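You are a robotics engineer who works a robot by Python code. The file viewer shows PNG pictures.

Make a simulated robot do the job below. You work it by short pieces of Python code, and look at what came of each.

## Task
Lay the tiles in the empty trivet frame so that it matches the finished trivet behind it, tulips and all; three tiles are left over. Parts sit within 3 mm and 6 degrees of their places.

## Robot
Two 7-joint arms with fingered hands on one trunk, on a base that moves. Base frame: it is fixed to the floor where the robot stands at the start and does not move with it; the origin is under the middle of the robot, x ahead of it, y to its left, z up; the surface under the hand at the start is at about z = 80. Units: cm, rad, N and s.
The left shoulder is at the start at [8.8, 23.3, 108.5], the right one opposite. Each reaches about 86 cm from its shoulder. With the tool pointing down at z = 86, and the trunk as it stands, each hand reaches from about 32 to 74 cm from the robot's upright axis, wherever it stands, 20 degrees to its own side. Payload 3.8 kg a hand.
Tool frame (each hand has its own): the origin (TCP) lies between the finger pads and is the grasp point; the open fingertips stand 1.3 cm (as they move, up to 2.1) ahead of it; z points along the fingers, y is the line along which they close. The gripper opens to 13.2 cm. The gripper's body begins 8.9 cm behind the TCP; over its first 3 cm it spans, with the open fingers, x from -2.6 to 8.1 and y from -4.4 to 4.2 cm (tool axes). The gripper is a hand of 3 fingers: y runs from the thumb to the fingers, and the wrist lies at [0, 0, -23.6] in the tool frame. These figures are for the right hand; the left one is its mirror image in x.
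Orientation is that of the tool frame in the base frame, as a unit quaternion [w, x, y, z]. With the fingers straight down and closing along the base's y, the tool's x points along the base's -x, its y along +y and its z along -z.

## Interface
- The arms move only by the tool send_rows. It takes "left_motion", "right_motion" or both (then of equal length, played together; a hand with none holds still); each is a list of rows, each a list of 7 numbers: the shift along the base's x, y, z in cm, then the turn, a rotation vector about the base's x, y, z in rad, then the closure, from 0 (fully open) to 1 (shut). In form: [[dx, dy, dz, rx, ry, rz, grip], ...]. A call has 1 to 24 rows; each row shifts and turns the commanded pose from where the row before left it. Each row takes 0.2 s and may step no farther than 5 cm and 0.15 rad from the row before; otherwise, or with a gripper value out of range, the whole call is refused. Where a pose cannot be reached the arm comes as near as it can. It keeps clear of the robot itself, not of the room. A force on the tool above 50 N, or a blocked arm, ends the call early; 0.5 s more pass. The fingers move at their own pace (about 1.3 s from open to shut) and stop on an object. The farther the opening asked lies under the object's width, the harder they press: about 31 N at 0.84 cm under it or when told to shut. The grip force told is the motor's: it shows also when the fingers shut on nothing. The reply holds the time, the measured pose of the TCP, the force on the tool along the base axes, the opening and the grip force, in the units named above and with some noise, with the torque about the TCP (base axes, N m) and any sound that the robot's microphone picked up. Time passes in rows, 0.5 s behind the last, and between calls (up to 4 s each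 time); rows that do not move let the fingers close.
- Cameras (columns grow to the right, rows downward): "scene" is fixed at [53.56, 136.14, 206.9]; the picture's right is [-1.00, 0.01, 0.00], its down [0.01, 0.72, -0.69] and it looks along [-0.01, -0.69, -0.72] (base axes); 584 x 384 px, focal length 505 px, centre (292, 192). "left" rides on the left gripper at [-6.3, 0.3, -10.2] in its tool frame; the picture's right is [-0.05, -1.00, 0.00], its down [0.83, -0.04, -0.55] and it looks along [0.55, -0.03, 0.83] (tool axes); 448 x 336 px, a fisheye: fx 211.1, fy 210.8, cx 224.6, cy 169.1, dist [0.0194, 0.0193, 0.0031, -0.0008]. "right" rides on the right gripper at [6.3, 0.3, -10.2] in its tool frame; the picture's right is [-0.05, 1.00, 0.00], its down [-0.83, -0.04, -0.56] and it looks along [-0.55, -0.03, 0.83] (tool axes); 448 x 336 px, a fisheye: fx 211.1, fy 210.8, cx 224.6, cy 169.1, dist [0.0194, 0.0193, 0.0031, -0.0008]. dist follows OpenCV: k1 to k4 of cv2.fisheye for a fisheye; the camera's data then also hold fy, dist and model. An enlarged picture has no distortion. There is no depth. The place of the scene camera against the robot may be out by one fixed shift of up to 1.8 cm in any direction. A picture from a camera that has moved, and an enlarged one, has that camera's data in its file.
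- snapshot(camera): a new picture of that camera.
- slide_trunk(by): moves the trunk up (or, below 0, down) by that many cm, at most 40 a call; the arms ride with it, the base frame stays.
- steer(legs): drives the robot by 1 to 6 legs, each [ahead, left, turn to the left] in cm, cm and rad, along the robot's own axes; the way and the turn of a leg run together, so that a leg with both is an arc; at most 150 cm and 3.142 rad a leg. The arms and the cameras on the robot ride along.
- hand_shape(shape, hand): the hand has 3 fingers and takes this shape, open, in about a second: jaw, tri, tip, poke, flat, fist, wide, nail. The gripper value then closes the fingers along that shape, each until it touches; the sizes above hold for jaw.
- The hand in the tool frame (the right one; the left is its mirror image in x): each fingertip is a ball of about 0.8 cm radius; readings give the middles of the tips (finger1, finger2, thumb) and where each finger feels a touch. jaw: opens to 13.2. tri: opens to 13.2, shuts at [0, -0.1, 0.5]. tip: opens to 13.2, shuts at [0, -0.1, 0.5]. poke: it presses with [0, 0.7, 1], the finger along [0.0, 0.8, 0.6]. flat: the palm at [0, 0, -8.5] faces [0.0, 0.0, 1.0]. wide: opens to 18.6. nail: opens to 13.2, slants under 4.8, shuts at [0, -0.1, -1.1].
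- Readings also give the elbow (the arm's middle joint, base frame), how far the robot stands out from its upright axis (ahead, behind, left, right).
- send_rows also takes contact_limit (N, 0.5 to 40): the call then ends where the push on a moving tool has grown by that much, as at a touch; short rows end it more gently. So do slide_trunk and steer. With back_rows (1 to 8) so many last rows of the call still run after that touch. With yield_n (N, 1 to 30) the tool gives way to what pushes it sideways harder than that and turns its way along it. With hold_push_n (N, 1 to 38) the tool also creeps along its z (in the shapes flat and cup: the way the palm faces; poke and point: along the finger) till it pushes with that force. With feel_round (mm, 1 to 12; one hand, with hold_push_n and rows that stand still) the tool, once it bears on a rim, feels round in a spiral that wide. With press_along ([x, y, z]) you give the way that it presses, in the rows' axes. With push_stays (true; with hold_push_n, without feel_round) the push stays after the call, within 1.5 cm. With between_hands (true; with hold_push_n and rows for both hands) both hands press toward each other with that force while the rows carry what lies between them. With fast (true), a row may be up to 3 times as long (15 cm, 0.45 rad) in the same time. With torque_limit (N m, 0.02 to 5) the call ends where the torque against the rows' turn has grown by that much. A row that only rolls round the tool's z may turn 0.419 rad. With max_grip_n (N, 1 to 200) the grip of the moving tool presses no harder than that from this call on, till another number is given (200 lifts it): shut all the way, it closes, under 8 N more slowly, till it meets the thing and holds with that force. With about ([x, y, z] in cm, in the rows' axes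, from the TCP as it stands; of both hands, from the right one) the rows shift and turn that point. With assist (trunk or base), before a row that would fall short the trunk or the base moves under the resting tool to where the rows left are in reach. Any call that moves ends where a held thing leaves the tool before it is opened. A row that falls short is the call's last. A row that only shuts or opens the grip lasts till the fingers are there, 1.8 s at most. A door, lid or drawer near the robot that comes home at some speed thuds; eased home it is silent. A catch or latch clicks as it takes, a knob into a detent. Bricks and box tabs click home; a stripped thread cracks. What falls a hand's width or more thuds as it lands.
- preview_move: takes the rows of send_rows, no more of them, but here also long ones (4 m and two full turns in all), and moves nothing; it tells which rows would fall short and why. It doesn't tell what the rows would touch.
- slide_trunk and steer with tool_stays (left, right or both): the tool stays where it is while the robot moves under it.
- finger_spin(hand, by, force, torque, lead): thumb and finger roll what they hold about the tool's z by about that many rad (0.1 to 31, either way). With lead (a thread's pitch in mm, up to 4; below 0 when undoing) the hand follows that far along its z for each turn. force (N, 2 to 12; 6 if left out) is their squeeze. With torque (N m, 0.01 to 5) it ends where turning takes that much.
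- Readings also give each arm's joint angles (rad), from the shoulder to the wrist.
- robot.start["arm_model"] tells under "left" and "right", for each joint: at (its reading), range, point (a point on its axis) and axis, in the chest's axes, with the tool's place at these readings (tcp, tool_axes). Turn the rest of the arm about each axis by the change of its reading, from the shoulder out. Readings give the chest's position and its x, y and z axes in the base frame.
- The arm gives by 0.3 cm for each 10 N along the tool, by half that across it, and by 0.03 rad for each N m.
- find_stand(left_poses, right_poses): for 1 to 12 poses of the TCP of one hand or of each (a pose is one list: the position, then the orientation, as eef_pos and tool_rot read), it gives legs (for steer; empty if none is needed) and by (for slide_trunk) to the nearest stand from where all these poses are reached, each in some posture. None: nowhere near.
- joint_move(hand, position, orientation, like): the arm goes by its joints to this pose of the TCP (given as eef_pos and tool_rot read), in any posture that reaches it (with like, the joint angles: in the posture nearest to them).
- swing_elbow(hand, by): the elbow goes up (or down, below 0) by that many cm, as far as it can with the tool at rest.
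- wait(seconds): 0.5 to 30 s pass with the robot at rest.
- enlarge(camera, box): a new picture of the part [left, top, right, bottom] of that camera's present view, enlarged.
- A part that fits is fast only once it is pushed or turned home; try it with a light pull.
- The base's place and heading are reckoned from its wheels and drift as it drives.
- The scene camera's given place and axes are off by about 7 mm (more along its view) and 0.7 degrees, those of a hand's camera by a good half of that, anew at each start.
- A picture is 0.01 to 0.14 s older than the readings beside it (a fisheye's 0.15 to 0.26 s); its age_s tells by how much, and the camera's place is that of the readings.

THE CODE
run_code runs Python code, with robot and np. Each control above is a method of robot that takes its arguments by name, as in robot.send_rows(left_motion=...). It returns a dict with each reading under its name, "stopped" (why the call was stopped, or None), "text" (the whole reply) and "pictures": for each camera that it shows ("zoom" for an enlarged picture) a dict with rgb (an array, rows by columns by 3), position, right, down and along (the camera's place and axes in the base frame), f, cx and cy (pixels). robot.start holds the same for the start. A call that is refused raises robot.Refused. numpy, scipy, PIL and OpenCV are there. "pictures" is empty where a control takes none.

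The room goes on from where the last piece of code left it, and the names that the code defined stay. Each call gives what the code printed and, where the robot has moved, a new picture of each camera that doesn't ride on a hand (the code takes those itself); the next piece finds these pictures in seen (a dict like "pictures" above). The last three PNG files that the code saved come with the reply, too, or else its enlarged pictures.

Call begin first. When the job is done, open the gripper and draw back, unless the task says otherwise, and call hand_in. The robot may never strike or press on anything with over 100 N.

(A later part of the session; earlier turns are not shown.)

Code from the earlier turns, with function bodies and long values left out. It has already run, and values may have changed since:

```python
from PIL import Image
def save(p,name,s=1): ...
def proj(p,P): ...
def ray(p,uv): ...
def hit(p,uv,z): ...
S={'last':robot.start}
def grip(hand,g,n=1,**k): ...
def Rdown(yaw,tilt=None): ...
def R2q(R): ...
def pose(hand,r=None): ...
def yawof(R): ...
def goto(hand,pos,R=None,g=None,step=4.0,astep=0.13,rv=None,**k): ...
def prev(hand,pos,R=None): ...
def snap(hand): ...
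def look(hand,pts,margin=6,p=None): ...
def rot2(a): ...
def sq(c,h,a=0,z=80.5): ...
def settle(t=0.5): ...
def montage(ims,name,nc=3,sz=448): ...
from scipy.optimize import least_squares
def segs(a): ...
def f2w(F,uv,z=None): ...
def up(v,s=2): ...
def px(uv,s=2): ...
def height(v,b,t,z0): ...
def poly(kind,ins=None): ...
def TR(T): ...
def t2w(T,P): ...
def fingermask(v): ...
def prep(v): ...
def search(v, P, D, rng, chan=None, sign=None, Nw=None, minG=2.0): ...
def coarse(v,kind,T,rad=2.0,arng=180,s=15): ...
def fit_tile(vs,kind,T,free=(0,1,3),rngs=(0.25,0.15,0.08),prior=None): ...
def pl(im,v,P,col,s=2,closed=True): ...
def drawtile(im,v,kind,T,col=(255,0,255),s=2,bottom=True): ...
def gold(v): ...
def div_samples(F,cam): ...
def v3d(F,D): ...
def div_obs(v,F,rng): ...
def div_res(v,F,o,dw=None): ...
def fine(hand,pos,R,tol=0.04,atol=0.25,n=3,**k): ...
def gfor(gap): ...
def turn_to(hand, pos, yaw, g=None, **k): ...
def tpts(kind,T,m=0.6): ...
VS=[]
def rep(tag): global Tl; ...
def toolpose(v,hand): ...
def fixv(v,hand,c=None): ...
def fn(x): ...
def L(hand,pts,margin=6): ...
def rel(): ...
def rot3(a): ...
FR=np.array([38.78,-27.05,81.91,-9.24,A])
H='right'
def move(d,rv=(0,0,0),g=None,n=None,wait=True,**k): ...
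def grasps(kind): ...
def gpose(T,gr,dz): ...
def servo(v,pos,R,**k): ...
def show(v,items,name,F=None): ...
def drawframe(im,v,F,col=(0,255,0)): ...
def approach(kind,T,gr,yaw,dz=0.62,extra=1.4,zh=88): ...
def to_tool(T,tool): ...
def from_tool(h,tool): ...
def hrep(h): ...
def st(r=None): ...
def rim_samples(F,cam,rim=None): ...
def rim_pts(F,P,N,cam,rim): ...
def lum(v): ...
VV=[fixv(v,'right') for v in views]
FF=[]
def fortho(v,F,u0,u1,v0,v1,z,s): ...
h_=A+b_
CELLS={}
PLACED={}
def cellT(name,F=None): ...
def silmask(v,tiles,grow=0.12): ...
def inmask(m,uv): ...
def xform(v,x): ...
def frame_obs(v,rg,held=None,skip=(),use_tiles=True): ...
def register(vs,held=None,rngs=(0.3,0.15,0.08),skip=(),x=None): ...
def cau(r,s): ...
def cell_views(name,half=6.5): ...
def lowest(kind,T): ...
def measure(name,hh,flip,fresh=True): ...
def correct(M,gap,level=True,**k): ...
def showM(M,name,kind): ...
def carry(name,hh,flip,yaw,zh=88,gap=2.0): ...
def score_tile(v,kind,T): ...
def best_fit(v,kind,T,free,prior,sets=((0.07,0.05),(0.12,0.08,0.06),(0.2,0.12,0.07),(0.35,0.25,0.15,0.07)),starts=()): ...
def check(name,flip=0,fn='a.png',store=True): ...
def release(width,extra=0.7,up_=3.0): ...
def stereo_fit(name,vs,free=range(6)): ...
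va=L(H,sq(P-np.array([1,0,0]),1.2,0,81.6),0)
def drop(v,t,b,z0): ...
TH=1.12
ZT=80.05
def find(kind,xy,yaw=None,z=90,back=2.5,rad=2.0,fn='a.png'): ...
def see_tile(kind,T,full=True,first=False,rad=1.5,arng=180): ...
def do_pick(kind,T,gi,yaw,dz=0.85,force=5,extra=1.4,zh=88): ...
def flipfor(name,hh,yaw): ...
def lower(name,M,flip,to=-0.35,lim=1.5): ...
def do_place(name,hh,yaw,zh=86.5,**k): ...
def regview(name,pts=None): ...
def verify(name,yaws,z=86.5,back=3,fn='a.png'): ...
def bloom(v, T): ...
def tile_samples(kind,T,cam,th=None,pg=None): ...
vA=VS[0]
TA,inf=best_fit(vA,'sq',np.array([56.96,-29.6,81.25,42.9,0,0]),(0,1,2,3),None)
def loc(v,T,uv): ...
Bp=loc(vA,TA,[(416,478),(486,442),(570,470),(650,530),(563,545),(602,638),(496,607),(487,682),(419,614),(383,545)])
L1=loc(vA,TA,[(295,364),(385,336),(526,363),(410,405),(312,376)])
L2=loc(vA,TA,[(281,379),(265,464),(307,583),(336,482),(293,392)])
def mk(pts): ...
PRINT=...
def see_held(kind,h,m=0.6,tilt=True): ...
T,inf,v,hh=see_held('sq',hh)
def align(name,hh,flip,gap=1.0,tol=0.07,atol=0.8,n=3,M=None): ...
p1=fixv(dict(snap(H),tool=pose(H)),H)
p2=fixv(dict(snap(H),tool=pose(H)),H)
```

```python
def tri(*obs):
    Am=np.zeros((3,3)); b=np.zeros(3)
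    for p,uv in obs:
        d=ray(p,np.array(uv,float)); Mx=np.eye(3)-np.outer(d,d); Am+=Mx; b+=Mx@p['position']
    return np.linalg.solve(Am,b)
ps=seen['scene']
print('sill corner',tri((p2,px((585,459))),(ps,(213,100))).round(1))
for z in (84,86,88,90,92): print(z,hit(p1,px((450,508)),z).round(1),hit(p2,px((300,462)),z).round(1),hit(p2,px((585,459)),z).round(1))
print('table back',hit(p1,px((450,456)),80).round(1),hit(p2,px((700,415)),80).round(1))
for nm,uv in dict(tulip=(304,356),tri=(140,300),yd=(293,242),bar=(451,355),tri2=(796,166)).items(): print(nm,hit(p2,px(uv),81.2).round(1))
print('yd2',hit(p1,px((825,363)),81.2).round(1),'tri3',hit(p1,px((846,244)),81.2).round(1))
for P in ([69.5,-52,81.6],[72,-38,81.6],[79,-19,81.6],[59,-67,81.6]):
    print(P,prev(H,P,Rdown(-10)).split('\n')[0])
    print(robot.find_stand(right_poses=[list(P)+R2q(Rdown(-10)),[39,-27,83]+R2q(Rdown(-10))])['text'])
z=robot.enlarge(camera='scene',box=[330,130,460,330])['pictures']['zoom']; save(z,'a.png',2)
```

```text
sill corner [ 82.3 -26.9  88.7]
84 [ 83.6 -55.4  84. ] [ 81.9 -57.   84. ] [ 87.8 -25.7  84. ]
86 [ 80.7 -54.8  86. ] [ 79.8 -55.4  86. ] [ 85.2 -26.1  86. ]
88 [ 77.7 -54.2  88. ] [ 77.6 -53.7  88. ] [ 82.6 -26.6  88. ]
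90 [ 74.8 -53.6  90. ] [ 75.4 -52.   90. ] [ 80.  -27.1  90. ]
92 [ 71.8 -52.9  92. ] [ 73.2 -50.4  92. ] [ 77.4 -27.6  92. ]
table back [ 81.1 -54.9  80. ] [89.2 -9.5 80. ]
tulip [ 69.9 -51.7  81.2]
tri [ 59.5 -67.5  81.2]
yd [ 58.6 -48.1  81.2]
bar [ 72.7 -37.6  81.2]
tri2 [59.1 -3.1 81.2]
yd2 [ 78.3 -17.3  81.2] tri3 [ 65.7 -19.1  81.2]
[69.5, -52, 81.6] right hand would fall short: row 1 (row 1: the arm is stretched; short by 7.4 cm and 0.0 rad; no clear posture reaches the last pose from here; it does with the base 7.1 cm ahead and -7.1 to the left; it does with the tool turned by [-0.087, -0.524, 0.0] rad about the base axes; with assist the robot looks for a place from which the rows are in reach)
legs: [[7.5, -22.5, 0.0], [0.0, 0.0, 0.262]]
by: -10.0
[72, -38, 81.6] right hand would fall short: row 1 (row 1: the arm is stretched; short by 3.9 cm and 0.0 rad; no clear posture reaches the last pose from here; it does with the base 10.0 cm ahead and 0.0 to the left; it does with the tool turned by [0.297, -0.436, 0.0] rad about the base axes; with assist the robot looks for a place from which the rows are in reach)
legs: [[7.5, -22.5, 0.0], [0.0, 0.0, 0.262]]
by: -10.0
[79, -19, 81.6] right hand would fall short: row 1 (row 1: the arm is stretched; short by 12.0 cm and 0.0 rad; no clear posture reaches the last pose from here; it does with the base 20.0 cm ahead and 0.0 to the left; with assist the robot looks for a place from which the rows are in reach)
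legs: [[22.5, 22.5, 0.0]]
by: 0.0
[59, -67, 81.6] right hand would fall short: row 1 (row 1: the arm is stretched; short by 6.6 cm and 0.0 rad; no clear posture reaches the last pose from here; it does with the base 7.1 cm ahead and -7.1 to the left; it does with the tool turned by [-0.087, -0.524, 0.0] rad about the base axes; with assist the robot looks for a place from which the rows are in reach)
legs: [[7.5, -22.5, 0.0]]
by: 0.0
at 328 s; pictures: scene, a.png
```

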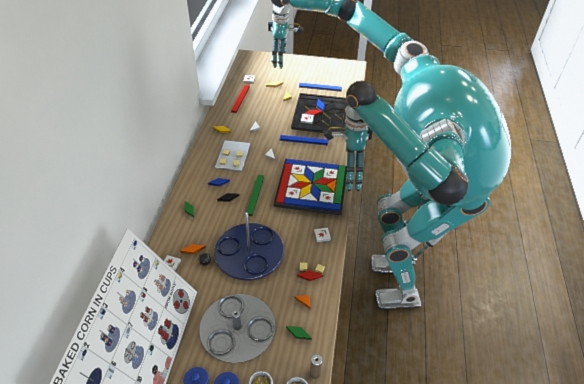

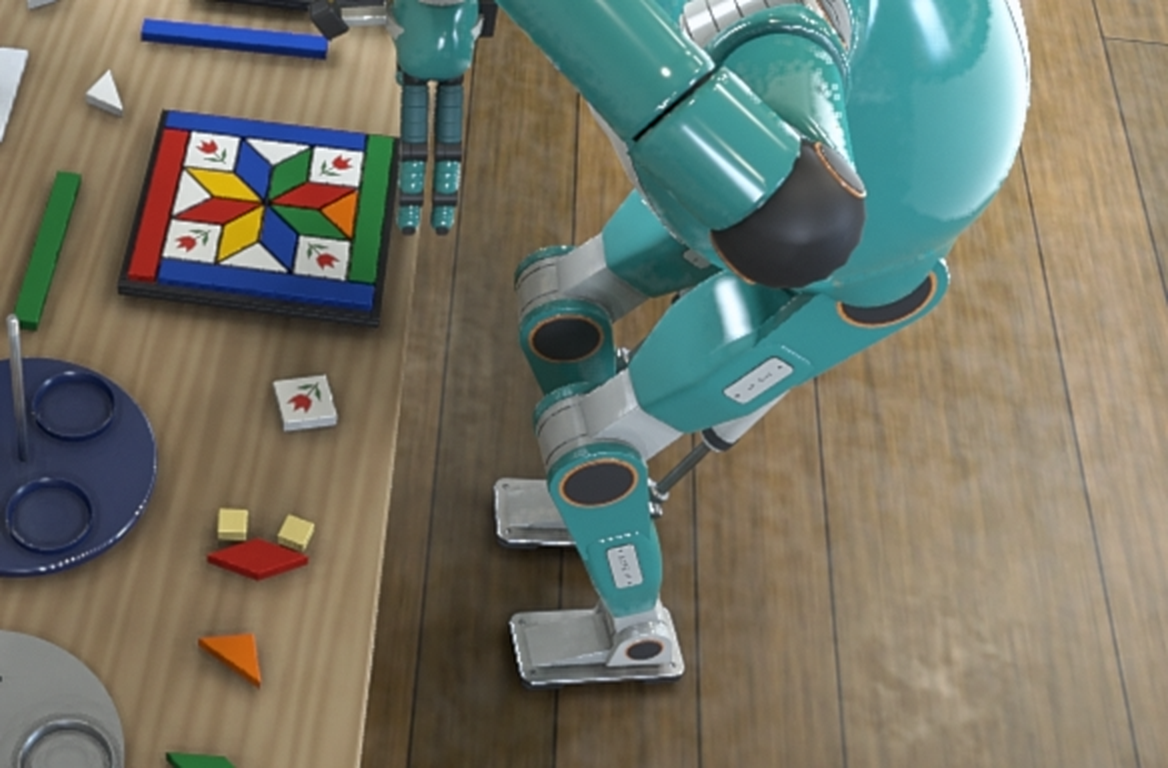

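```python
goto(H,[55,-45,95],Rdown(-10))
TD=find('di',[58.6,-48.1],-10,z=89,back=2)
def options(kind,T,names):
    for gi,g in enumerate(grasps(kind)):
        py=(T[3]+g[0]+200)%360-200
        print(gi,'pick %.0f'%py,{n:[int(round((cellT(n)[3]+f+g[0]+200)%360-200)) for f in((0,180) if kind in('di','bar') else(0,))] for n in names})
options('di',TD,['d7','d1'])
```

```text
[ 58.98 -48.22  81.17  15.42   0.     0.  ] {'n': 68, 'of': 70, 'inl': 52, 'med': 0.012, 's': 0.54, 'per': [0.2, 0.5, 1.0, 0.9]}
grasp yaws [np.float64(37.9), np.float64(-142.1), np.float64(-7.1), np.float64(172.9)]
0 pick 38 {'d7': [-9, -189], 'd1': [81, -99]}
1 pick -142 {'d7': [-189, -9], 'd1': [-99, 81]}
2 pick -7 {'d7': [-54, 126], 'd1': [36, -144]}
3 pick -187 {'d7': [126, -54], 'd1': [-144, 36]}
at 331 s; pictures: scene, a.png
```

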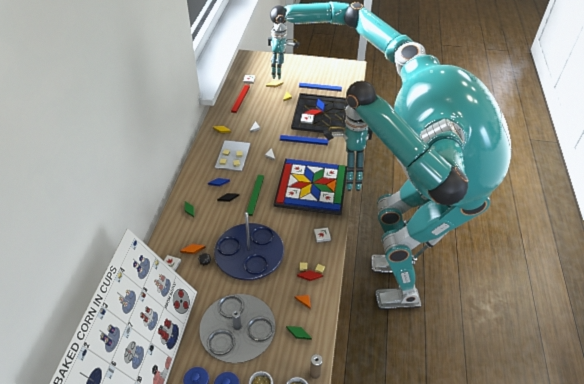

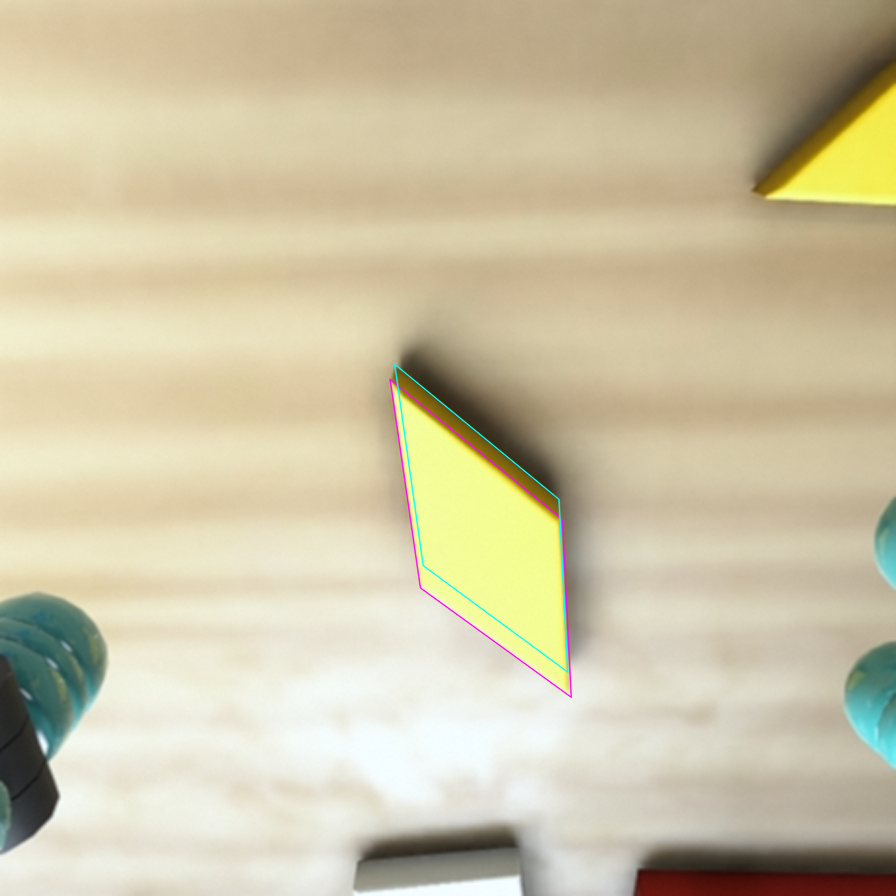

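```python
def do_pick(kind,T,gi,yaw,dz=0.52,force=5,extra=1.4,zh=88):
    gr=grasps(kind)[gi] if isinstance(gi,int) else gi
    y=T[3]+gr[0]; y+=360*round((yaw-y)/360); assert abs(y-yaw)<12,(y,yaw)
    T,v=approach(kind,T,gr,y,dz=dz,extra=extra,zh=zh)
    pos,R=gpose(T,gr,dz); p,Rc=v['tool']
    if np.linalg.norm((pos-p)[:2])>0.18 or abs(pos[2]-p[2])>0.25:
        servo(v,pos,R,contact_limit=3); T,inf,v=see_tile(kind,T); pos,R=gpose(T,gr,dz); print('again err',(pos-v['tool'][0]).round(2))
    h0=to_tool(T,v['tool']); print(hrep(h0))
    grip(H,1.0,max_grip_n=force); settle(.5); print(st())
    r=move([0,0,1.5],n=4)
    if r.get('stopped') or S['last']['right_finger_gap']<0.8: raise Exception('lost')
    S['wide']=True; T,inf,v,h2=see_held(kind,(h0[0]*[1,0,1]+[0,h0[0][1]-0.05,0],h0[1])); S['wide']=False
    print('lifted',hrep(h2),inf); show(v,[(kind,T)],'a.png')
    if inf['s']<0.45: raise Exception('poor fit in hand')
    return h2
hh=do_pick('di',TD,2,-7)
M,f=do_place('d7',hh,-54)
```

```text
hover [ 59.04 -48.18  81.1   15.18   0.     0.  ] {'n': 66, 'of': 70, 'inl': 67, 'med': 0.007, 's': 0.7, 'per': [0.6, 0.7, 1.0, 1.0]}
down [ 59.   -48.22  81.02  15.49   0.     0.  ] {'n': 56, 'of': 70, 'inl': 58, 'med': 0.003, 's': 0.68, 'per': [0.8, 0.5, 1.0, 1.0]} err [-0.01 -0.26 -0.14] 0.04 tcp z 81.68
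again err [-0.07  0.02  0.07]
in hand [ 0.45 -0.04  0.45] tilt [0.4 0.2]
{'mean force': [-0.14, -0.11, 0.26], 'finger_gap': 2.65, 'grasp_force': 4.6, 'fingertips': [[1.27, 2.14, 0.54], [-1.26, 2.09, 0.56], [-0.03, -2.15, 0.39]], 'touch': [[1.19, 1.46, 0.54], [-1.19, 1.48, 0.52], [0.05, -1.45, 0.46]]}
lifted in hand [ 0.44 -0.07  0.36] tilt [-1.  -0.7] {'n': 63, 'of': 70, 'inl': 68, 'med': 0.003, 's': 0.78, 'per': [0.6, 0.9, 0.9, 1.0]}
 err [-0.04 -0.06] yaw -0.11 tilt [1.2 0.2] bottom over dividers 1.94..2.05 | tile 69 / 70 0.004 | frame {'div': 71, 'rim': 34, 'til': 148, 'med': 0.007, 'inl': 0.96} [ 0.05  0.05 -0.14  0.11 -0.04 -0.05]
 err [-0.05 -0.  ] yaw -0.10 tilt [1.3 0.2] bottom over dividers 1.02..1.13 | tile 69 / 70 0.003 | frame {'div': 70, 'rim': 35, 'til': 143, 'med': 0.007, 'inl': 0.96} [-0.08  0.   -0.1   0.12 -0.03 -0.09]
STOPPED: stopped in row 4 (right hand): the force on the tool changed by as much as was asked; the commanded pose now lies on the row's line, as far along as the tool got
{'mean force': [-0.19, -0.2, 0.0], 'finger_gap': 2.64, 'grasp_force': 4.8, 'fingertips': [[1.14, 1.98, 0.58], [-1.26, 2.09, 0.56], [-0.03, -2.15, 0.39]], 'touch': [[1.26, 1.49, 0.73], [-1.2, 1.46, 0.5], [-0.05, -1.45, 0.41]]}
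 err [ 0.01 -0.03] yaw -0.15 tilt [1.5 0.4] bottom over dividers 0.70..0.87 | tile 69 / 70 0.003 | frame {'div': 69, 'rim': 36, 'til': 137, 'med': 0.007, 'inl': 0.95} [-0.01  0.05 -0.03  0.11 -0.02 -0.05]
in hand [ 0.46 -0.07  0.29] tilt [-1.1 -0.7] {'n': 64, 'of': 70, 'inl': 69, 'med': 0.003, 's': 0.75, 'per': [0.7, 0.8, 0.9, 0.9]}
at 348 s; pictures: scene, a.png, b.png
```

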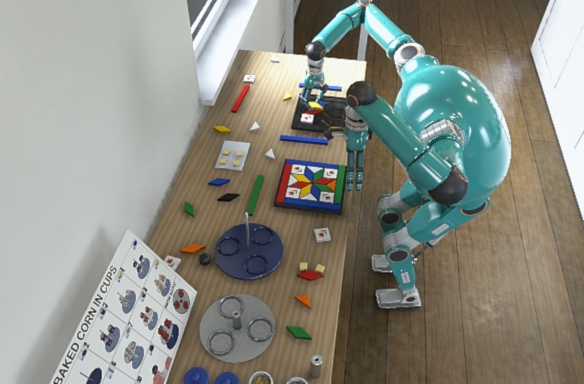

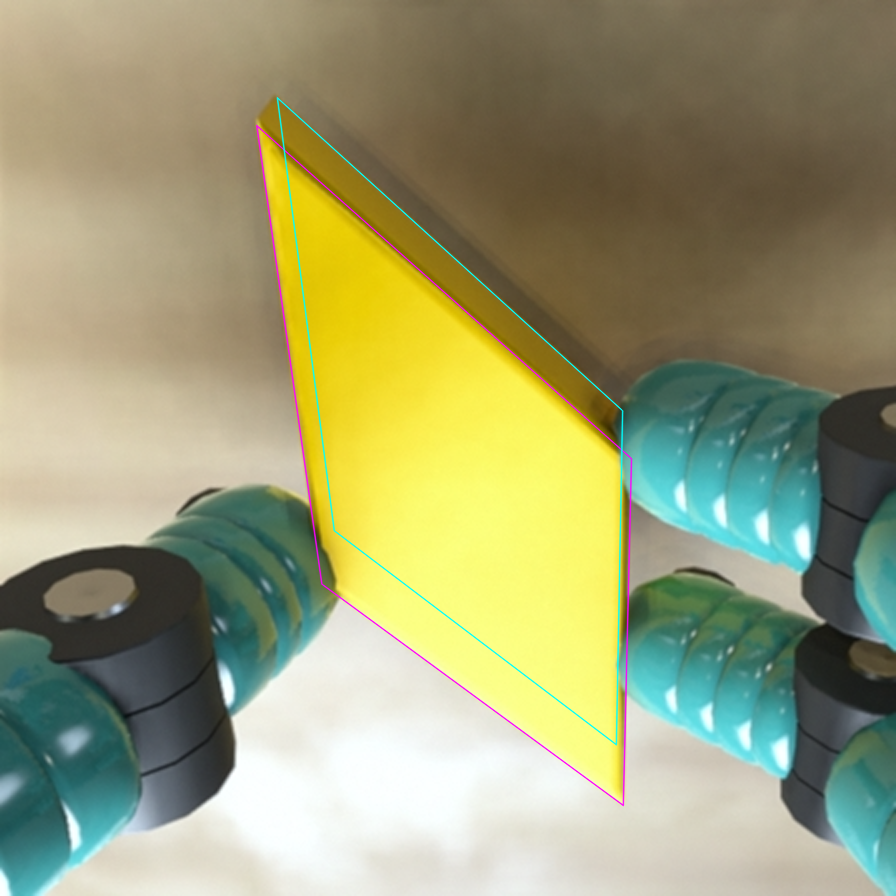

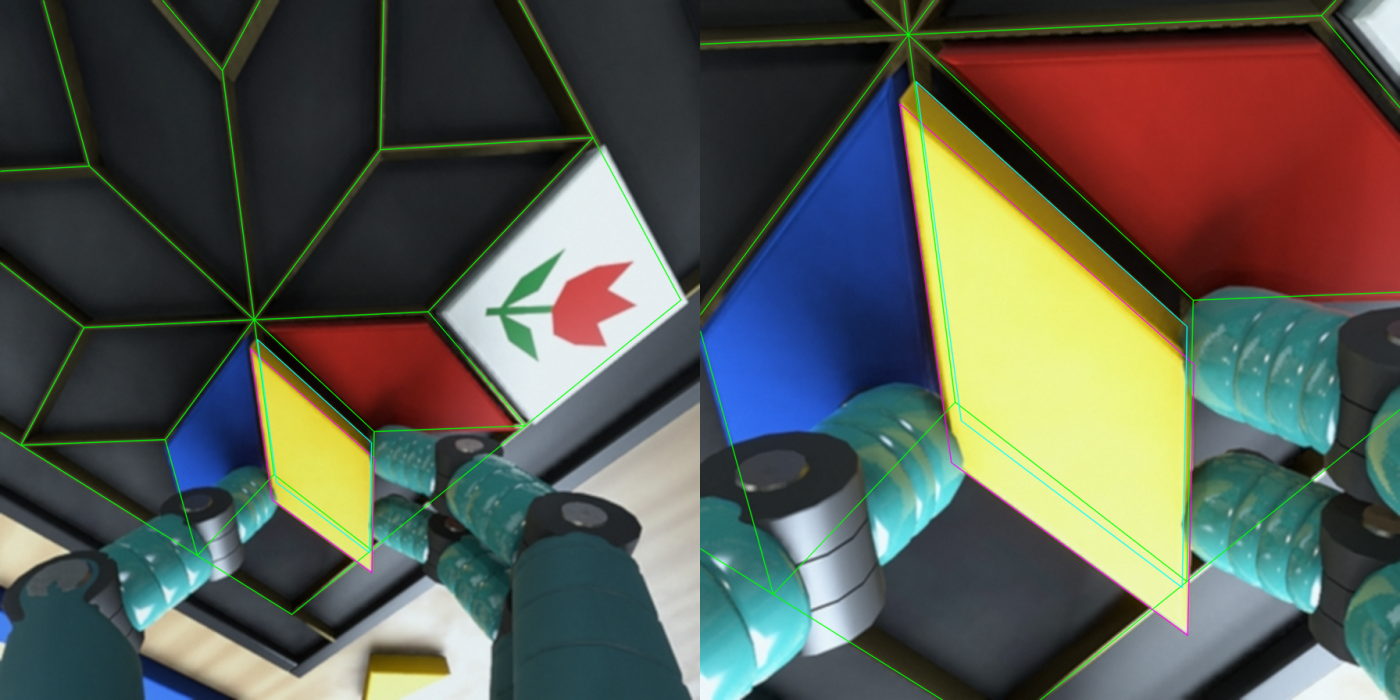

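```python
release(3.09,0.6); vs=verify('d7',[-54,40],fn='a.png')
```

```text
{'mean force': [0.05, -0.2, 0.28], 'finger_gap': 3.54, 'grasp_force': 0.0, 'fingertips': [[1.19, 2.63, 0.43], [-1.22, 2.53, 0.5], [0.02, -2.74, 0.47]]}
d7 off [0.04 0.02 0.64] dz -0.02 med 0.005 n 118 | free: dz -0.02 tilt [-0.4  0.6] med 0.006
at 358 s; pictures: scene, a.png
```

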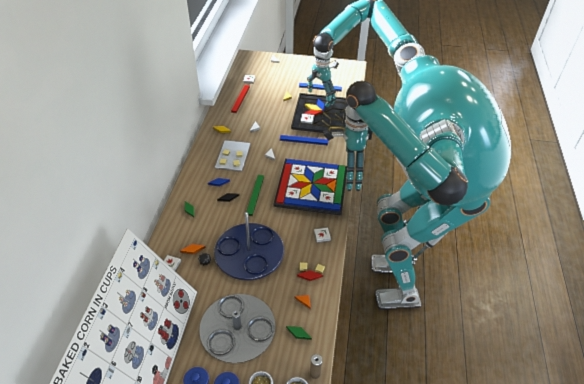

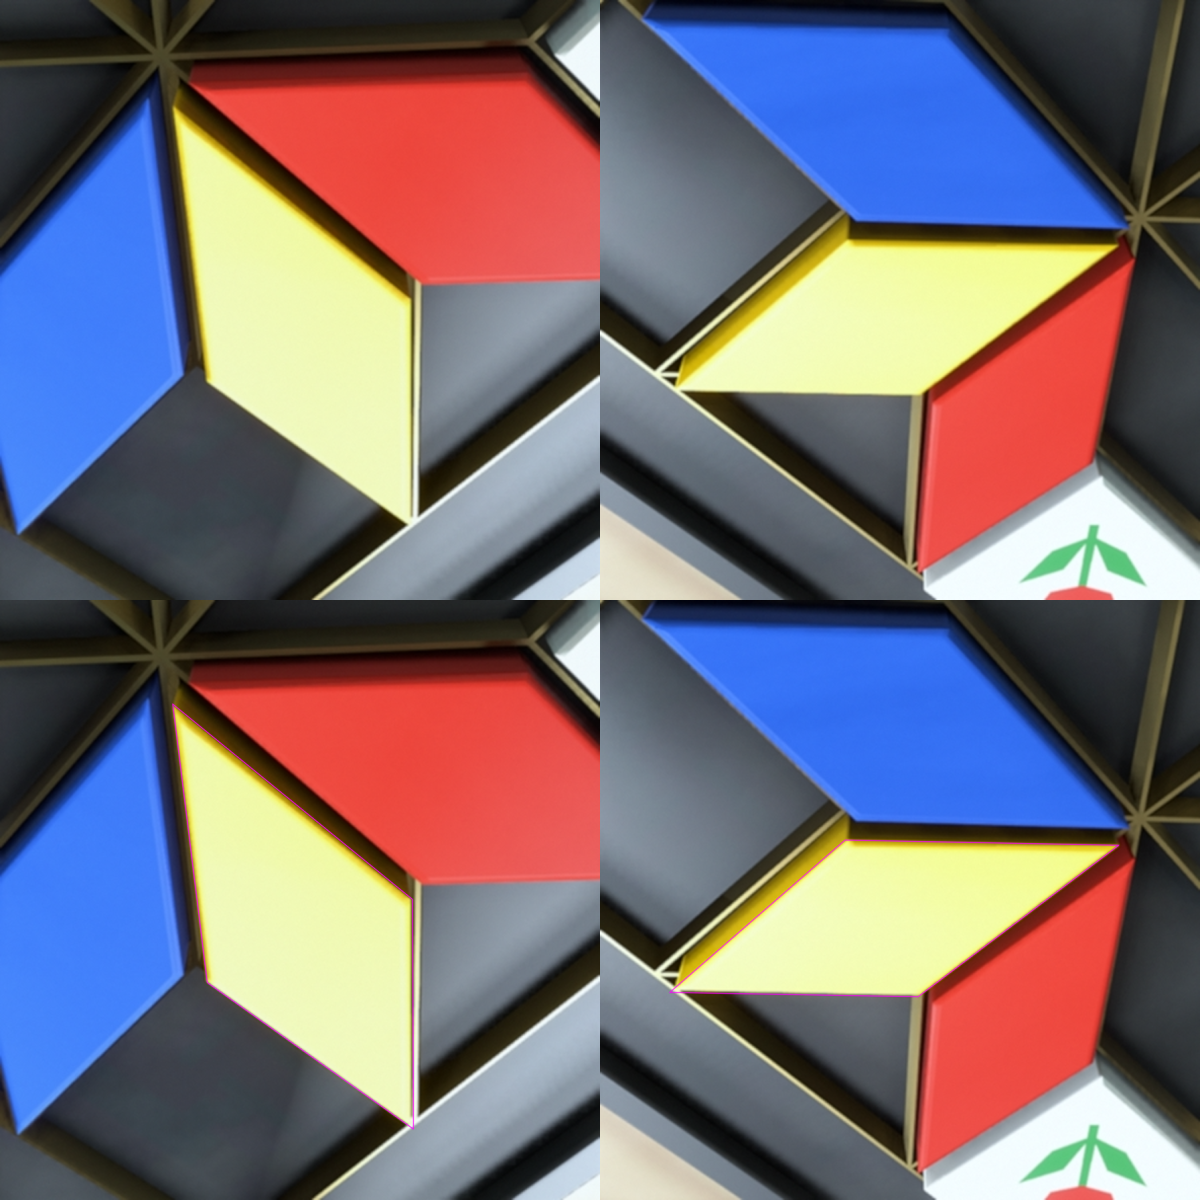

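```python
BL,BW=18.65,2.19
goto(H,pose(H)[0]+[0,0,4])
turn_to(H,[46.7,-11.8,92],-9,g=0.25); goto(H,[46.7-2,-11.5,89],Rdown(-9)); settle(.6)
v=L(H,sq([46.7,-11.8],10.5,0,81.2)[1::3]+sq([46.7,-11.8],3,0,81.2))
T=coarse(v,'bar',[46.7,-11.8,ZT+TH,-9,0,0],rad=1.5,arng=10); print(T)
def fit_bar_size(vs,T):
    global BL,BW
    T=T.copy()
    for rg in (0.35,0.2,0.1,0.06):
        O=[]
        for v in vs:
            P,D,W,N=tile_samples('bar',T,v['position']); e,n,sc,ok=search(v,t2w(T,P),D@TR(T).T,rg); O.append((v,P[ok],e[ok],n[ok],(W/sc*np.where(N%2==1,2,1))[ok]))
        def fn_(x):
            T2=T.copy(); T2[[0,1,3]]=x[:3]; return np.concatenate([cau(((proj(v,t2w(T2,P*[x[3]/BL,x[4]/BW,1]))-e)*n).sum(1)*w,max(0.02,rg/4)) for v,P,e,n,w in O])
        s=least_squares(fn_,[T[0],T[1],T[3],BL,BW]); T[[0,1,3]]=s.x[:3]; BL,BW=s.x[3:]
    print(T.round(2),BL,BW,np.median(np.abs(s.fun))); return T
TB=fit_bar_size([v],T); show(v,[('bar',TB)],'a.png')
turn_to(H,[46.7,-13.8,91],81,g=0.0); settle(.6)
v2=L(H,tpts('bar',TB)); TB2=fit_bar_size([v2],TB); show(v2,[('bar',TB2)],'b.png')
```

```text
goto err [0.24 0.17 0.3 ] 0.65
[ 46.9  -11.2   81.17  -8.     0.     0.  ]
[ 46.85 -11.24  81.17  -7.9    0.     0.  ] 18.618368023519913 2.231188792986557 0.0070990256123894206
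goto err [-0.28 -0.29 -0.08] 0.14
[ 46.97 -11.16  81.17  -7.97   0.     0.  ] 18.792505868302243 2.251909676059689 0.004375800335288572
at 365 s; pictures: scene, a.png, b.png
```

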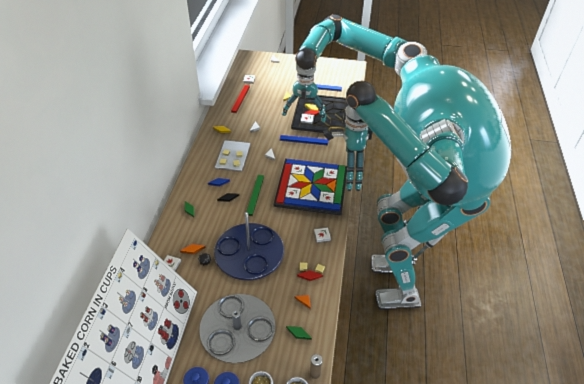

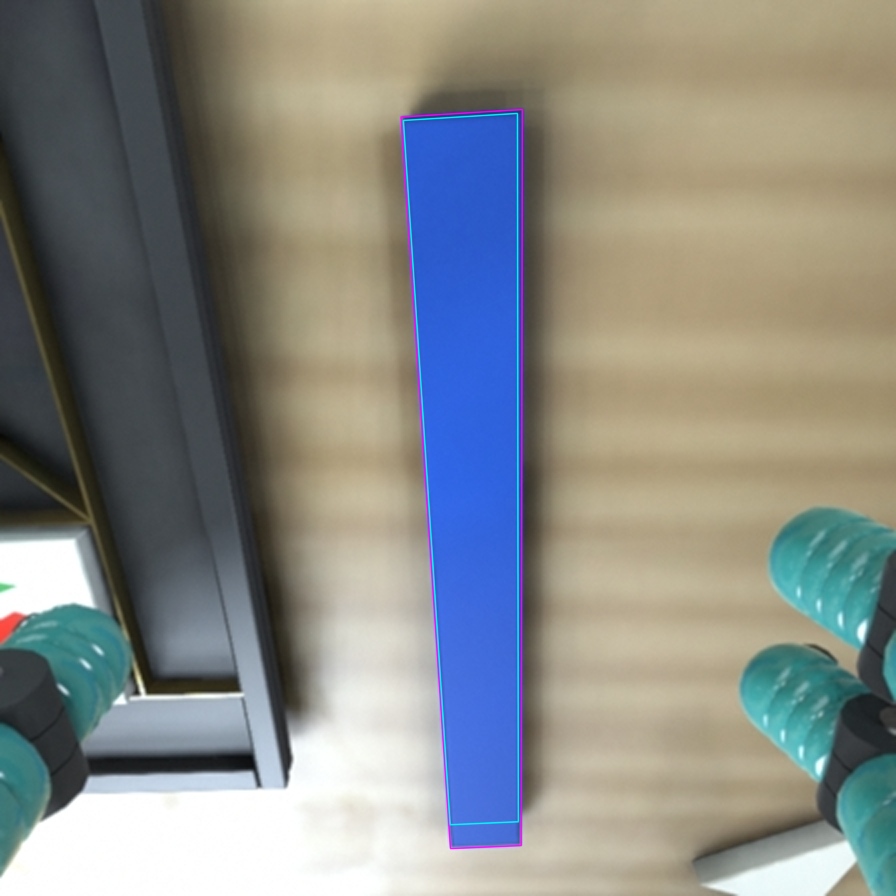

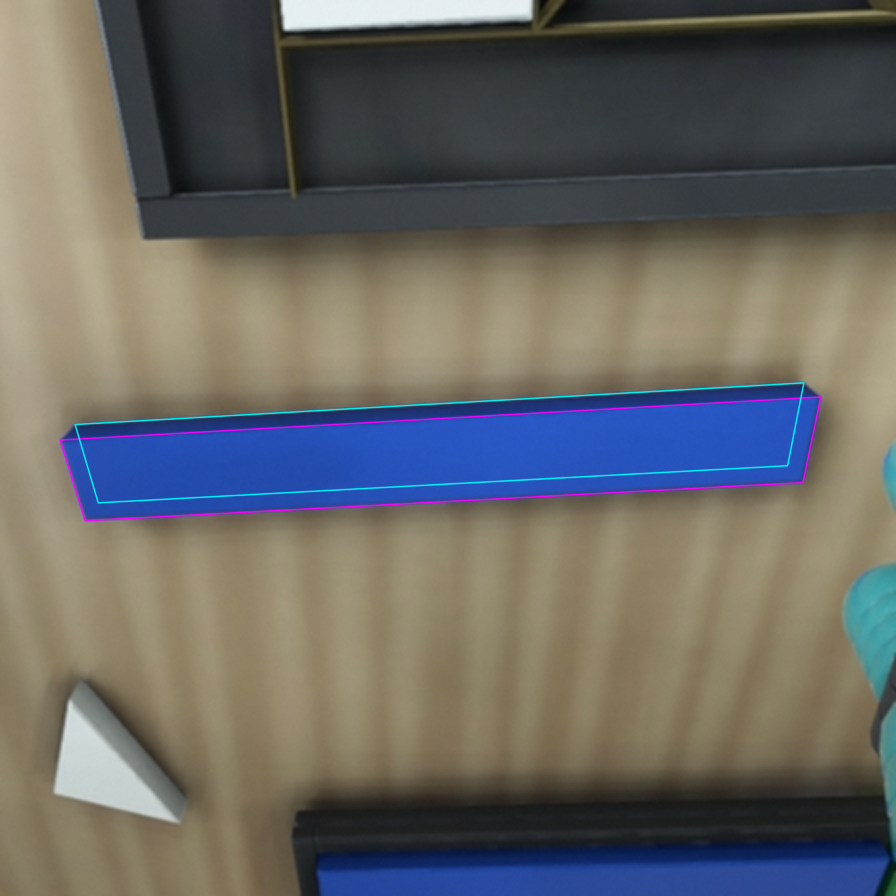

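```python
def tof(P): return (P[...,:2]-FR[:2])@rot2(FR[3])
print(tof(hit(va,px([(470,168),(470,657),(470,765),(700,160),(700,648),(700,570)]),81.88)).round(2))
x,fi=register([v2]); vv=xform(v2,x); print(fi,x.round(2))
Image.fromarray(fortho(vv,FR,2,12,6,12.5,81.88,100)).save('b.png')
Image.fromarray(fortho(VV[1],FF[1],-12,-4,-12,-4,81.88,100)).save('c.png')
BL,BW=18.72,2.24
```

```text
[[ 8.26 -8.23]
 [10.89 -8.31]
 [11.54 -8.33]
 [ 8.26 -7.21]
 [10.88 -7.19]
 [10.43 -7.2 ]]
{'div': 6, 'rim': 8, 'til': 1, 'med': 0.004, 'inl': 1.0} [ 0.01  0.1  -0.04  0.   -0.   -0.35]
at 365 s; pictures: b.png, c.png
```

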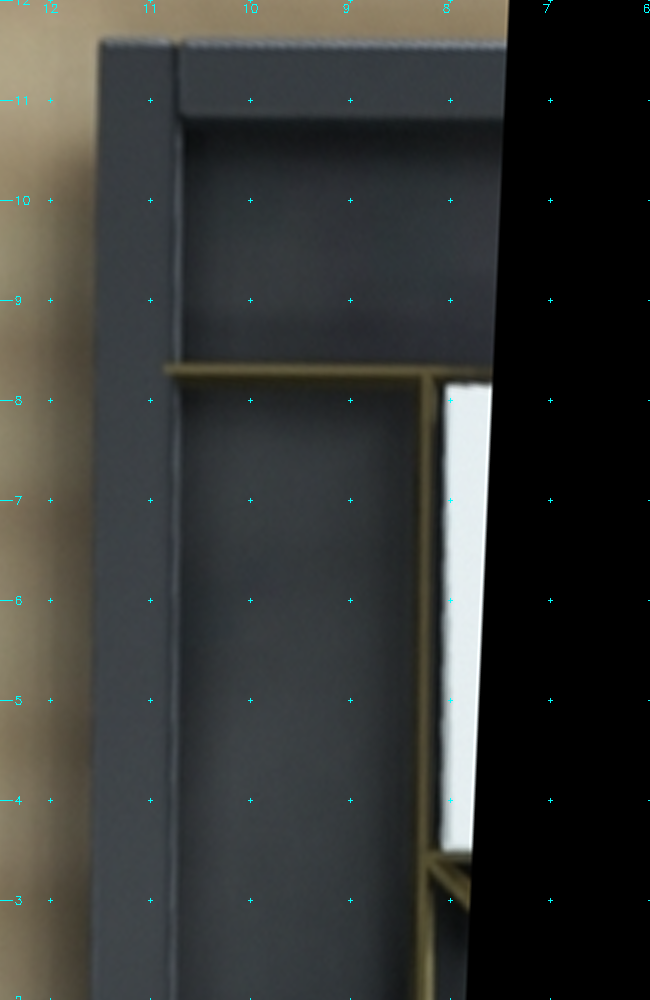

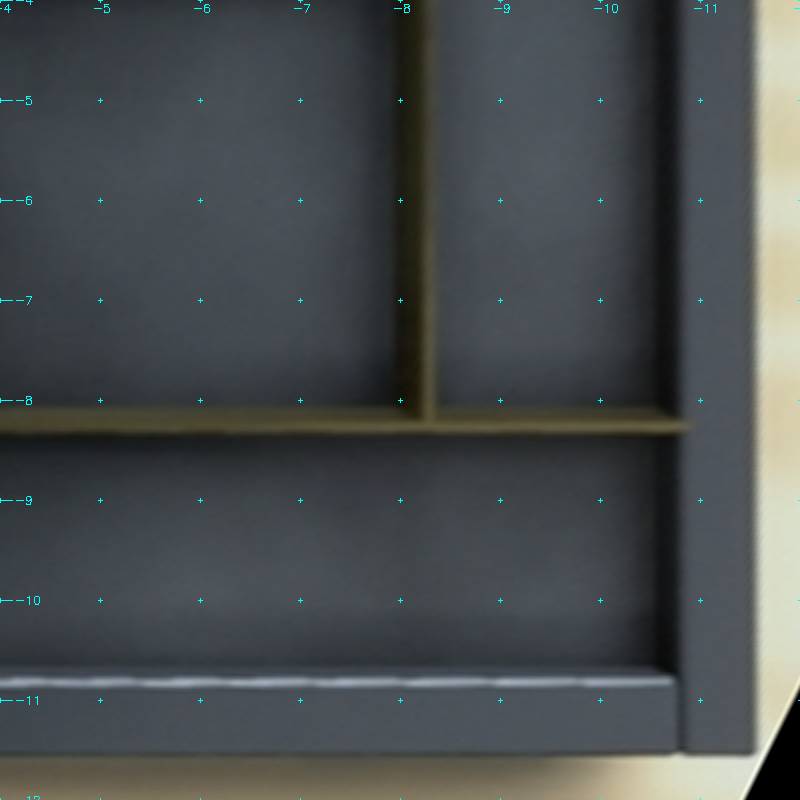

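```python
def aslist(v): return v if isinstance(v,list) else [v]
def score_tile(v,kind,T):
    num=0;den=0;gs=[];Ns=[]
    for q in aslist(v):
        P,D,W,N=tile_samples(kind,T,q['position']); Q=t2w(T,P); e,n,sc,ok=search(q,Q,D@TR(T).T,0.07); uv=proj(q,Q)
        ins=(uv>3).all(1)&(uv[:,0]<q['rgb'].shape[1]-3)&(uv[:,1]<q['rgb'].shape[0]-3)
        r=np.nan_to_num(((uv-e)*n).sum(1)/sc,nan=1); g=ok&(np.abs(r)<0.025)
        num+=(np.exp(-0.5*(r/0.015)**2)*ok*W)[ins].sum(); den+=W[ins].sum(); gs.append(g[ins]); Ns.append(N[ins])
    g=np.concatenate(gs); N2=np.concatenate(Ns)
    return float(num/max(den,1e-6)),[round(float(g[N2==i].mean()),1) if (N2==i).any() else None for i in range(N.max()+1)]
_ts=tile_samples
def tile_samples(kind,T,cam,th=None,pg=None):
    P,D,W,N=_ts(kind,T,cam,th,pg)
    if kind=='bar': W=W*np.where(N%2==1,1.6,1)
    return P,D,W,N
def bar_views(T,m=1.3):
    p=snap(H); out=[]
    for x0,x1 in((-BL/2-0.8,-4.5),(-4.5,4.5),(4.5,BL/2+0.8)):
        P=np.array([[x,y,z] for x in(x0,x1) for y in(-BW/2-m,BW/2+m) for z in(0,-TH)])
        out.append(fixv(look(H,t2w(T,P),2,p),H))
    for q in out[1:]:
        for k in('tool','position','right','down','along'): q[k]=out[0][k]
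    return out
def see_tile(kind,T,full=True,first=False,rad=1.5,arng=180):
    T=np.array(T,float)
    if first: v=L(H,sq(T,np.abs(poly(kind)).max()+rad+.3,0,T[2])); T=coarse(v,kind,T,rad=rad,arng=arng); vs=v
    elif kind=='bar': vs=bar_views(T); v=dict(vs[1]); v['all']=vs
    else: v=vs=L(H,tpts(kind,T,0.6))
    T1,inf=best_fit(vs,kind,T,(0,1,2,3) if full else (0,1,3),[0,0,0.05,0,0,0])
    return T1,inf,v
def see_held(kind,h,m=0.6,tilt=True):
    T=from_tool(h,pose(H))
    if kind=='bar': vs=bar_views(T); v=dict(vs[1]); v['all']=vs
    else: v=vs=L(H,tpts(kind,T,m))
    T=from_tool(h,v['tool'])
    st_=[from_tool((h[0]+[0,dy,0],h[1]),v['tool']) for dy in(-0.12,0.12)] if S.get('wide') else []
    T,inf=best_fit(vs,kind,T,(0,1,2,3,4,5) if tilt else (0,1,2,3),[0,0,0.2,0,0.02,0.02],starts=st_)
    return T,inf,v,to_tool(T,v['tool'])
def show(v,items,name,F=None):
    ims=[]
    for q in v.get('all',[v]):
        im=up(q)
        if F is not None: drawframe(im,q,F)
        for kind,T,*c in items: drawtile(im,q,kind,T,*c)
        ims.append(im)
    if len(ims)==1: Image.fromarray(ims[0]).save(name)
    else: montage(ims,name,3,520)
def approach(kind,T,gr,yaw,dz=0.62,extra=1.4,zh=88):
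    T=np.array(T,float); T[2]=ZT+TH
    pos,R=gpose(T,gr,0); pos[2]=zh
    turn_to(H,pos,yaw,g=gfor(gr[2]+extra))
    pos[2]=83.6; goto(H,pos,R,step=2); settle(.6)
    T,inf,v=see_tile(kind,T); print('hover',T.round(2),inf)
    if inf['s']<0.45 or abs(T[2]-ZT-TH)>0.5: show(v,[(kind,T)],'a.png'); raise Exception('poor fit')
    zb=(T[2]+ZT+TH)/2; T,inf=fit_tile(v.get('all',v),kind,np.r_[T[:2],zb,T[3:]],rngs=(0.2,0.1))
    pos,R=gpose(T,gr,dz); r=servo(v,pos,R,contact_limit=3)
    T,inf,v=see_tile(kind,np.r_[T[:2],zb,T[3:]]); pos,R=gpose(T,gr,dz); p,Rc=v['tool']
    print('down',T.round(2),inf,'err',(pos-p).round(2),round(yawof(R)-yawof(Rc),2),'tcp z',round(p[2],2))
    return T,v
def bargrasp(a): return (a,rot2(a)@np.array([-1.5,0]),BW)
hh=do_pick('bar',TB2,bargrasp(0),-8,dz=0.55,force=8)
```

```text
hover [ 47.04 -11.32  81.32  -7.93   0.     0.  ] {'n': 81, 'of': 222, 'inl': 87, 'med': 0.004, 's': 0.92, 'per': [0.9, 1.0, 1.0, 1.0]}
down [ 46.97 -11.26  81.3   -7.86   0.     0.  ] {'n': 83, 'of': 222, 'inl': 89, 'med': 0.005, 's': 0.89, 'per': [0.9, 1.0, 1.0, 1.0]} err [-0.03 -0.    0.08] 0.14 tcp z 81.77
in hand [-1.47 -0.05  0.47] tilt [0.  0.1]
{'mean force': [0.07, -0.02, -0.09], 'finger_gap': 1.71, 'grasp_force': 7.9, 'fingertips': [[1.17, 1.84, 0.55], [-1.24, 1.79, 0.5], [0.04, -1.69, 0.4]], 'touch': [[1.23, 1.24, 0.51], [-1.1, 1.25, 0.55], [0.04, -1.04, 0.55]]}
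lifted in hand [-1.49  0.05  0.49] tilt [-2. -0.] {'n': 75, 'of': 222, 'inl': 80, 'med': 0.002, 's': 0.89, 'per': [0.9, 1.0, 0.9, 1.0]}
at 375 s; pictures: scene, a.png
```

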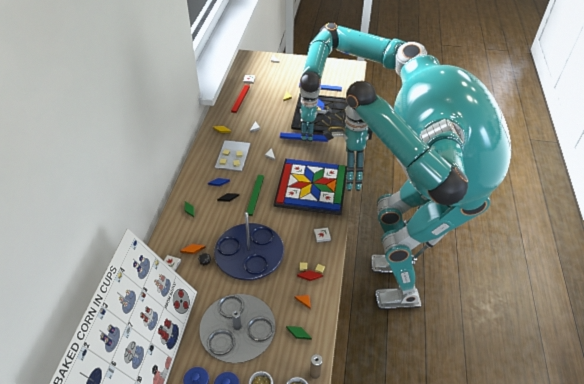

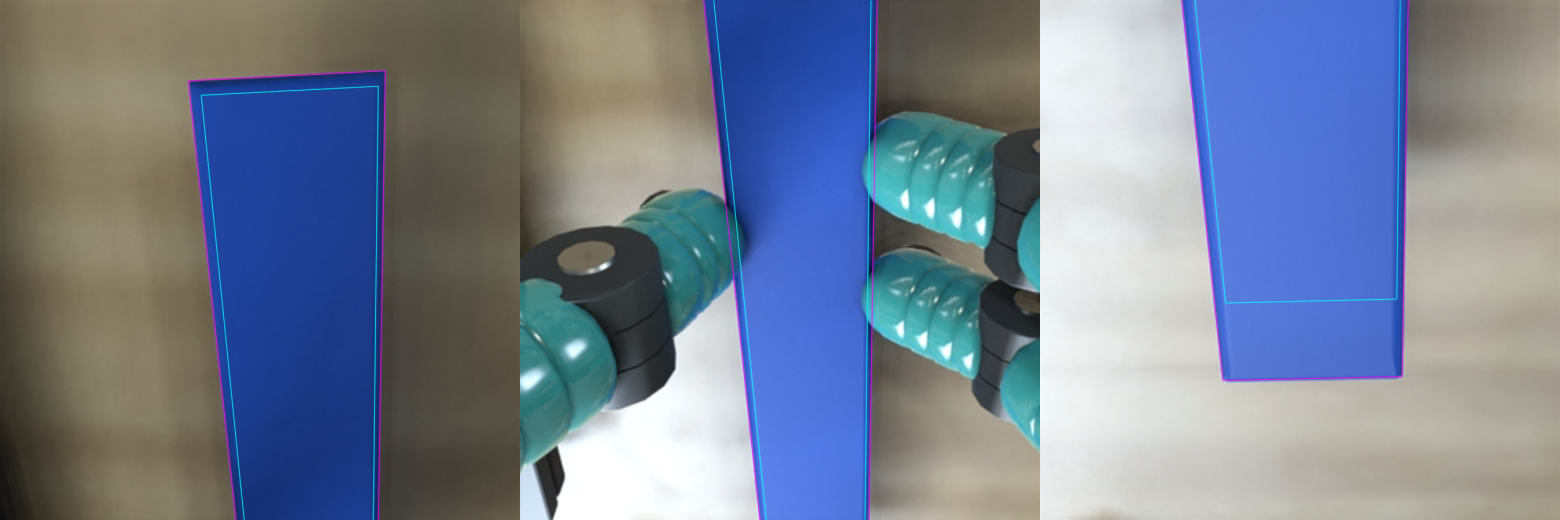

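```python
def cell_views(name,half=6.5):
    c=cellT(name); p=snap(H); vs=[]
    if CELLS[name][0]=='bar':
        for x in(-5,5):
            cc=t2w(c,[x,0,0]); cc[:2]+=(FR[:2]-c[:2])/np.linalg.norm(FR[:2]-c[:2])*2.5
            vs.append(fixv(look(H,sq(cc,5.5,FR[3],FR[2]),2,p),H))
    else: vs.append(fixv(look(H,sq(c,half,0,FR[2]),2,p),H))
    if len(PLACED)>=6 or CELLS[name][0]=='bar': vs.append(fixv(look(H,sq(FR,11.8,FR[3],FR[2]),2,p),H))
    return vs
def drawframe(im,v,F,col=(0,255,0)):
    for a,b in segs(F[4]): pl(im,v,f2w(F,np.array([a,b])),col,2,False)
    for k in range(4):
        for a,b in (((h_,h_),(h_,10.72)),((10.72,-10.72),(10.72,0)),((10.72,0),(10.72,10.72))): pl(im,v,f2w(F,np.array([a,b])@rot2(90*k).T),col,2,False)
def showM(M,name,kind):
    ims=[]
    qs=[xform(q,M['x']) for q in M['v']['all']] if kind=='bar' else [M['vs'][0],M['v']]
    for q in qs:
        a=up(q); drawframe(a,q,FR); drawtile(a,q,kind,M['T']); ims.append(a)
    montage(ims,name,len(ims),700 if len(ims)==2 else 520)
def align(name,hh,flip,gap=1.0,tol=0.07,atol=0.8,n=3,M=None):
    kind=CELLS[name][0]; bar=kind=='bar'
    if bar: atol=0.25; n=5
    M=M or measure(name,hh,flip)
    for i in range(n+1):
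        if M['inf']['s']<0.4 or M['fi']['inl']<0.6 or np.linalg.norm(M['h'][0]-hh[0])>0.3 or S['last']['right_finger_gap']<0.8: showM(M,'a.png',kind); print(hrep(M['h']),M['inf']); raise Exception('poor fit')
        tl=np.abs(M['T'][4:]).max()>3.5 or (bar and abs(TR(M['T'])[2,0])>0.012)
        if i==n or (np.linalg.norm(M['exy'])<tol and abs(M['ea'])<atol and M['c'][2]-FR[2]<gap+0.45 and not tl): break
        g=gap+0.3 if abs(M['c'][2]-FR[2]-gap)<0.15 else gap
        r=correct(M,g,level=tl,contact_limit=2); M=measure(name,M['h'],flip)
    return M
f=flipfor('b1',hh,-9.2); carry('b1',hh,f,-9.2,zh=86.5)
M=align('b1',hh,f,gap=1.1); print(hrep(M['h']),M['inf']); showM(M,'a.png','bar')
```

```text
goto err [-0.02 -0.03 -0.32] 0.5
goto err [-0.05  0.12  0.28] 0.55
 err [ 0.   -0.06] yaw 0.22 tilt [0.5 2. ] bottom over dividers 1.42..2.10 | tile 81 / 222 0.003 | frame {'div': 167, 'rim': 116, 'til': 233, 'med': 0.011, 'inl': 0.87} [-0.11  0.13 -0.09  0.12 -0.14  0.13]
 err [ 0.05 -0.03] yaw -0.24 tilt [-0.1  0.4] bottom over dividers 1.05..1.18 | tile 79 / 222 0.003 | frame {'div': 163, 'rim': 135, 'til': 234, 'med': 0.013, 'inl': 0.85} [-0.01  0.03 -0.12  0.16 -0.14  0.02]
in hand [-1.49  0.05  0.48] tilt [-2.5 -0.1] {'n': 74, 'of': 222, 'inl': 79, 'med': 0.003, 's': 0.8, 'per': [0.8, 1.0, 0.9, 1.0]}
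at 380 s; pictures: scene, a.png
```

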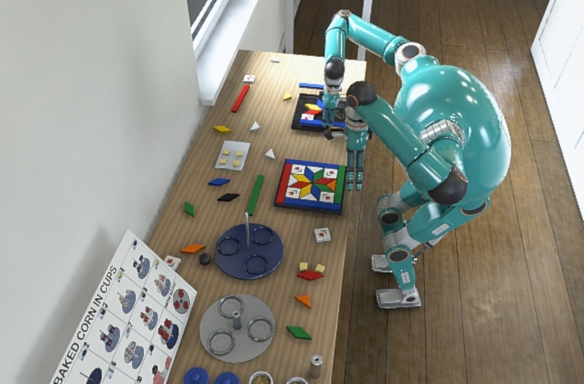

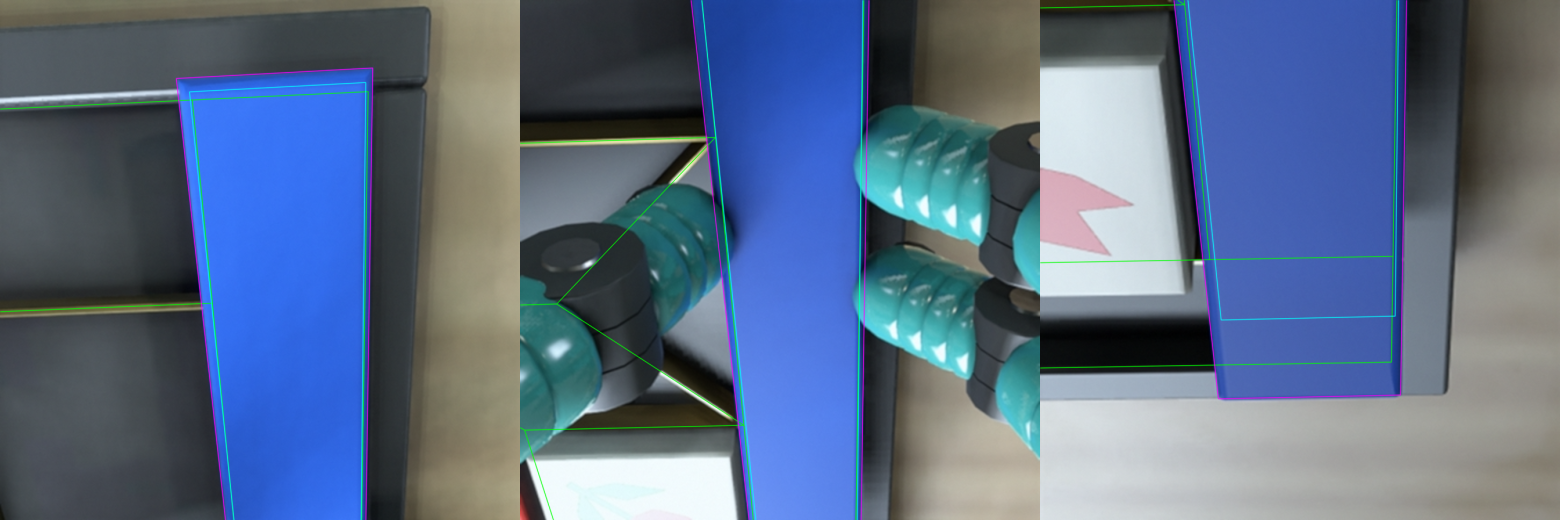

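```python
M=lower('b1',M,f); print(S['last']['right_ft_torque'])
```

```text
STOPPED: stopped in row 12 (right hand): the force on the tool changed by as much as was asked; the commanded pose now lies on the row's line, as far along as the tool got
{'mean force': [-0.51, -0.11, 0.16], 'finger_gap': 1.73, 'grasp_force': 7.6, 'fingertips': [[1.17, 1.84, 0.55], [-1.24, 1.79, 0.5], [0.04, -1.69, 0.4]], 'touch': [[1.27, 1.3, 0.71], [-1.08, 1.19, 0.66], [-0.03, -0.97, 0.66]]}
 err [0.01 0.05] yaw -0.18 tilt [0.6 0.8] bottom over dividers -0.15..0.15 | tile 80 / 222 0.005 | frame {'div': 166, 'rim': 93, 'til': 263, 'med': 0.013, 'inl': 0.88} [-0.13  0.11 -0.05  0.19 -0.16  0.09]
in hand [-1.49  0.04  0.45] tilt [-3.1 -0.7] {'n': 76, 'of': 222, 'inl': 80, 'med': 0.005, 's': 0.8, 'per': [0.8, 1.0, 0.9, 1.0]}
[0.06, 0.03, -0.04]
at 383 s; pictures: scene, b.png
```

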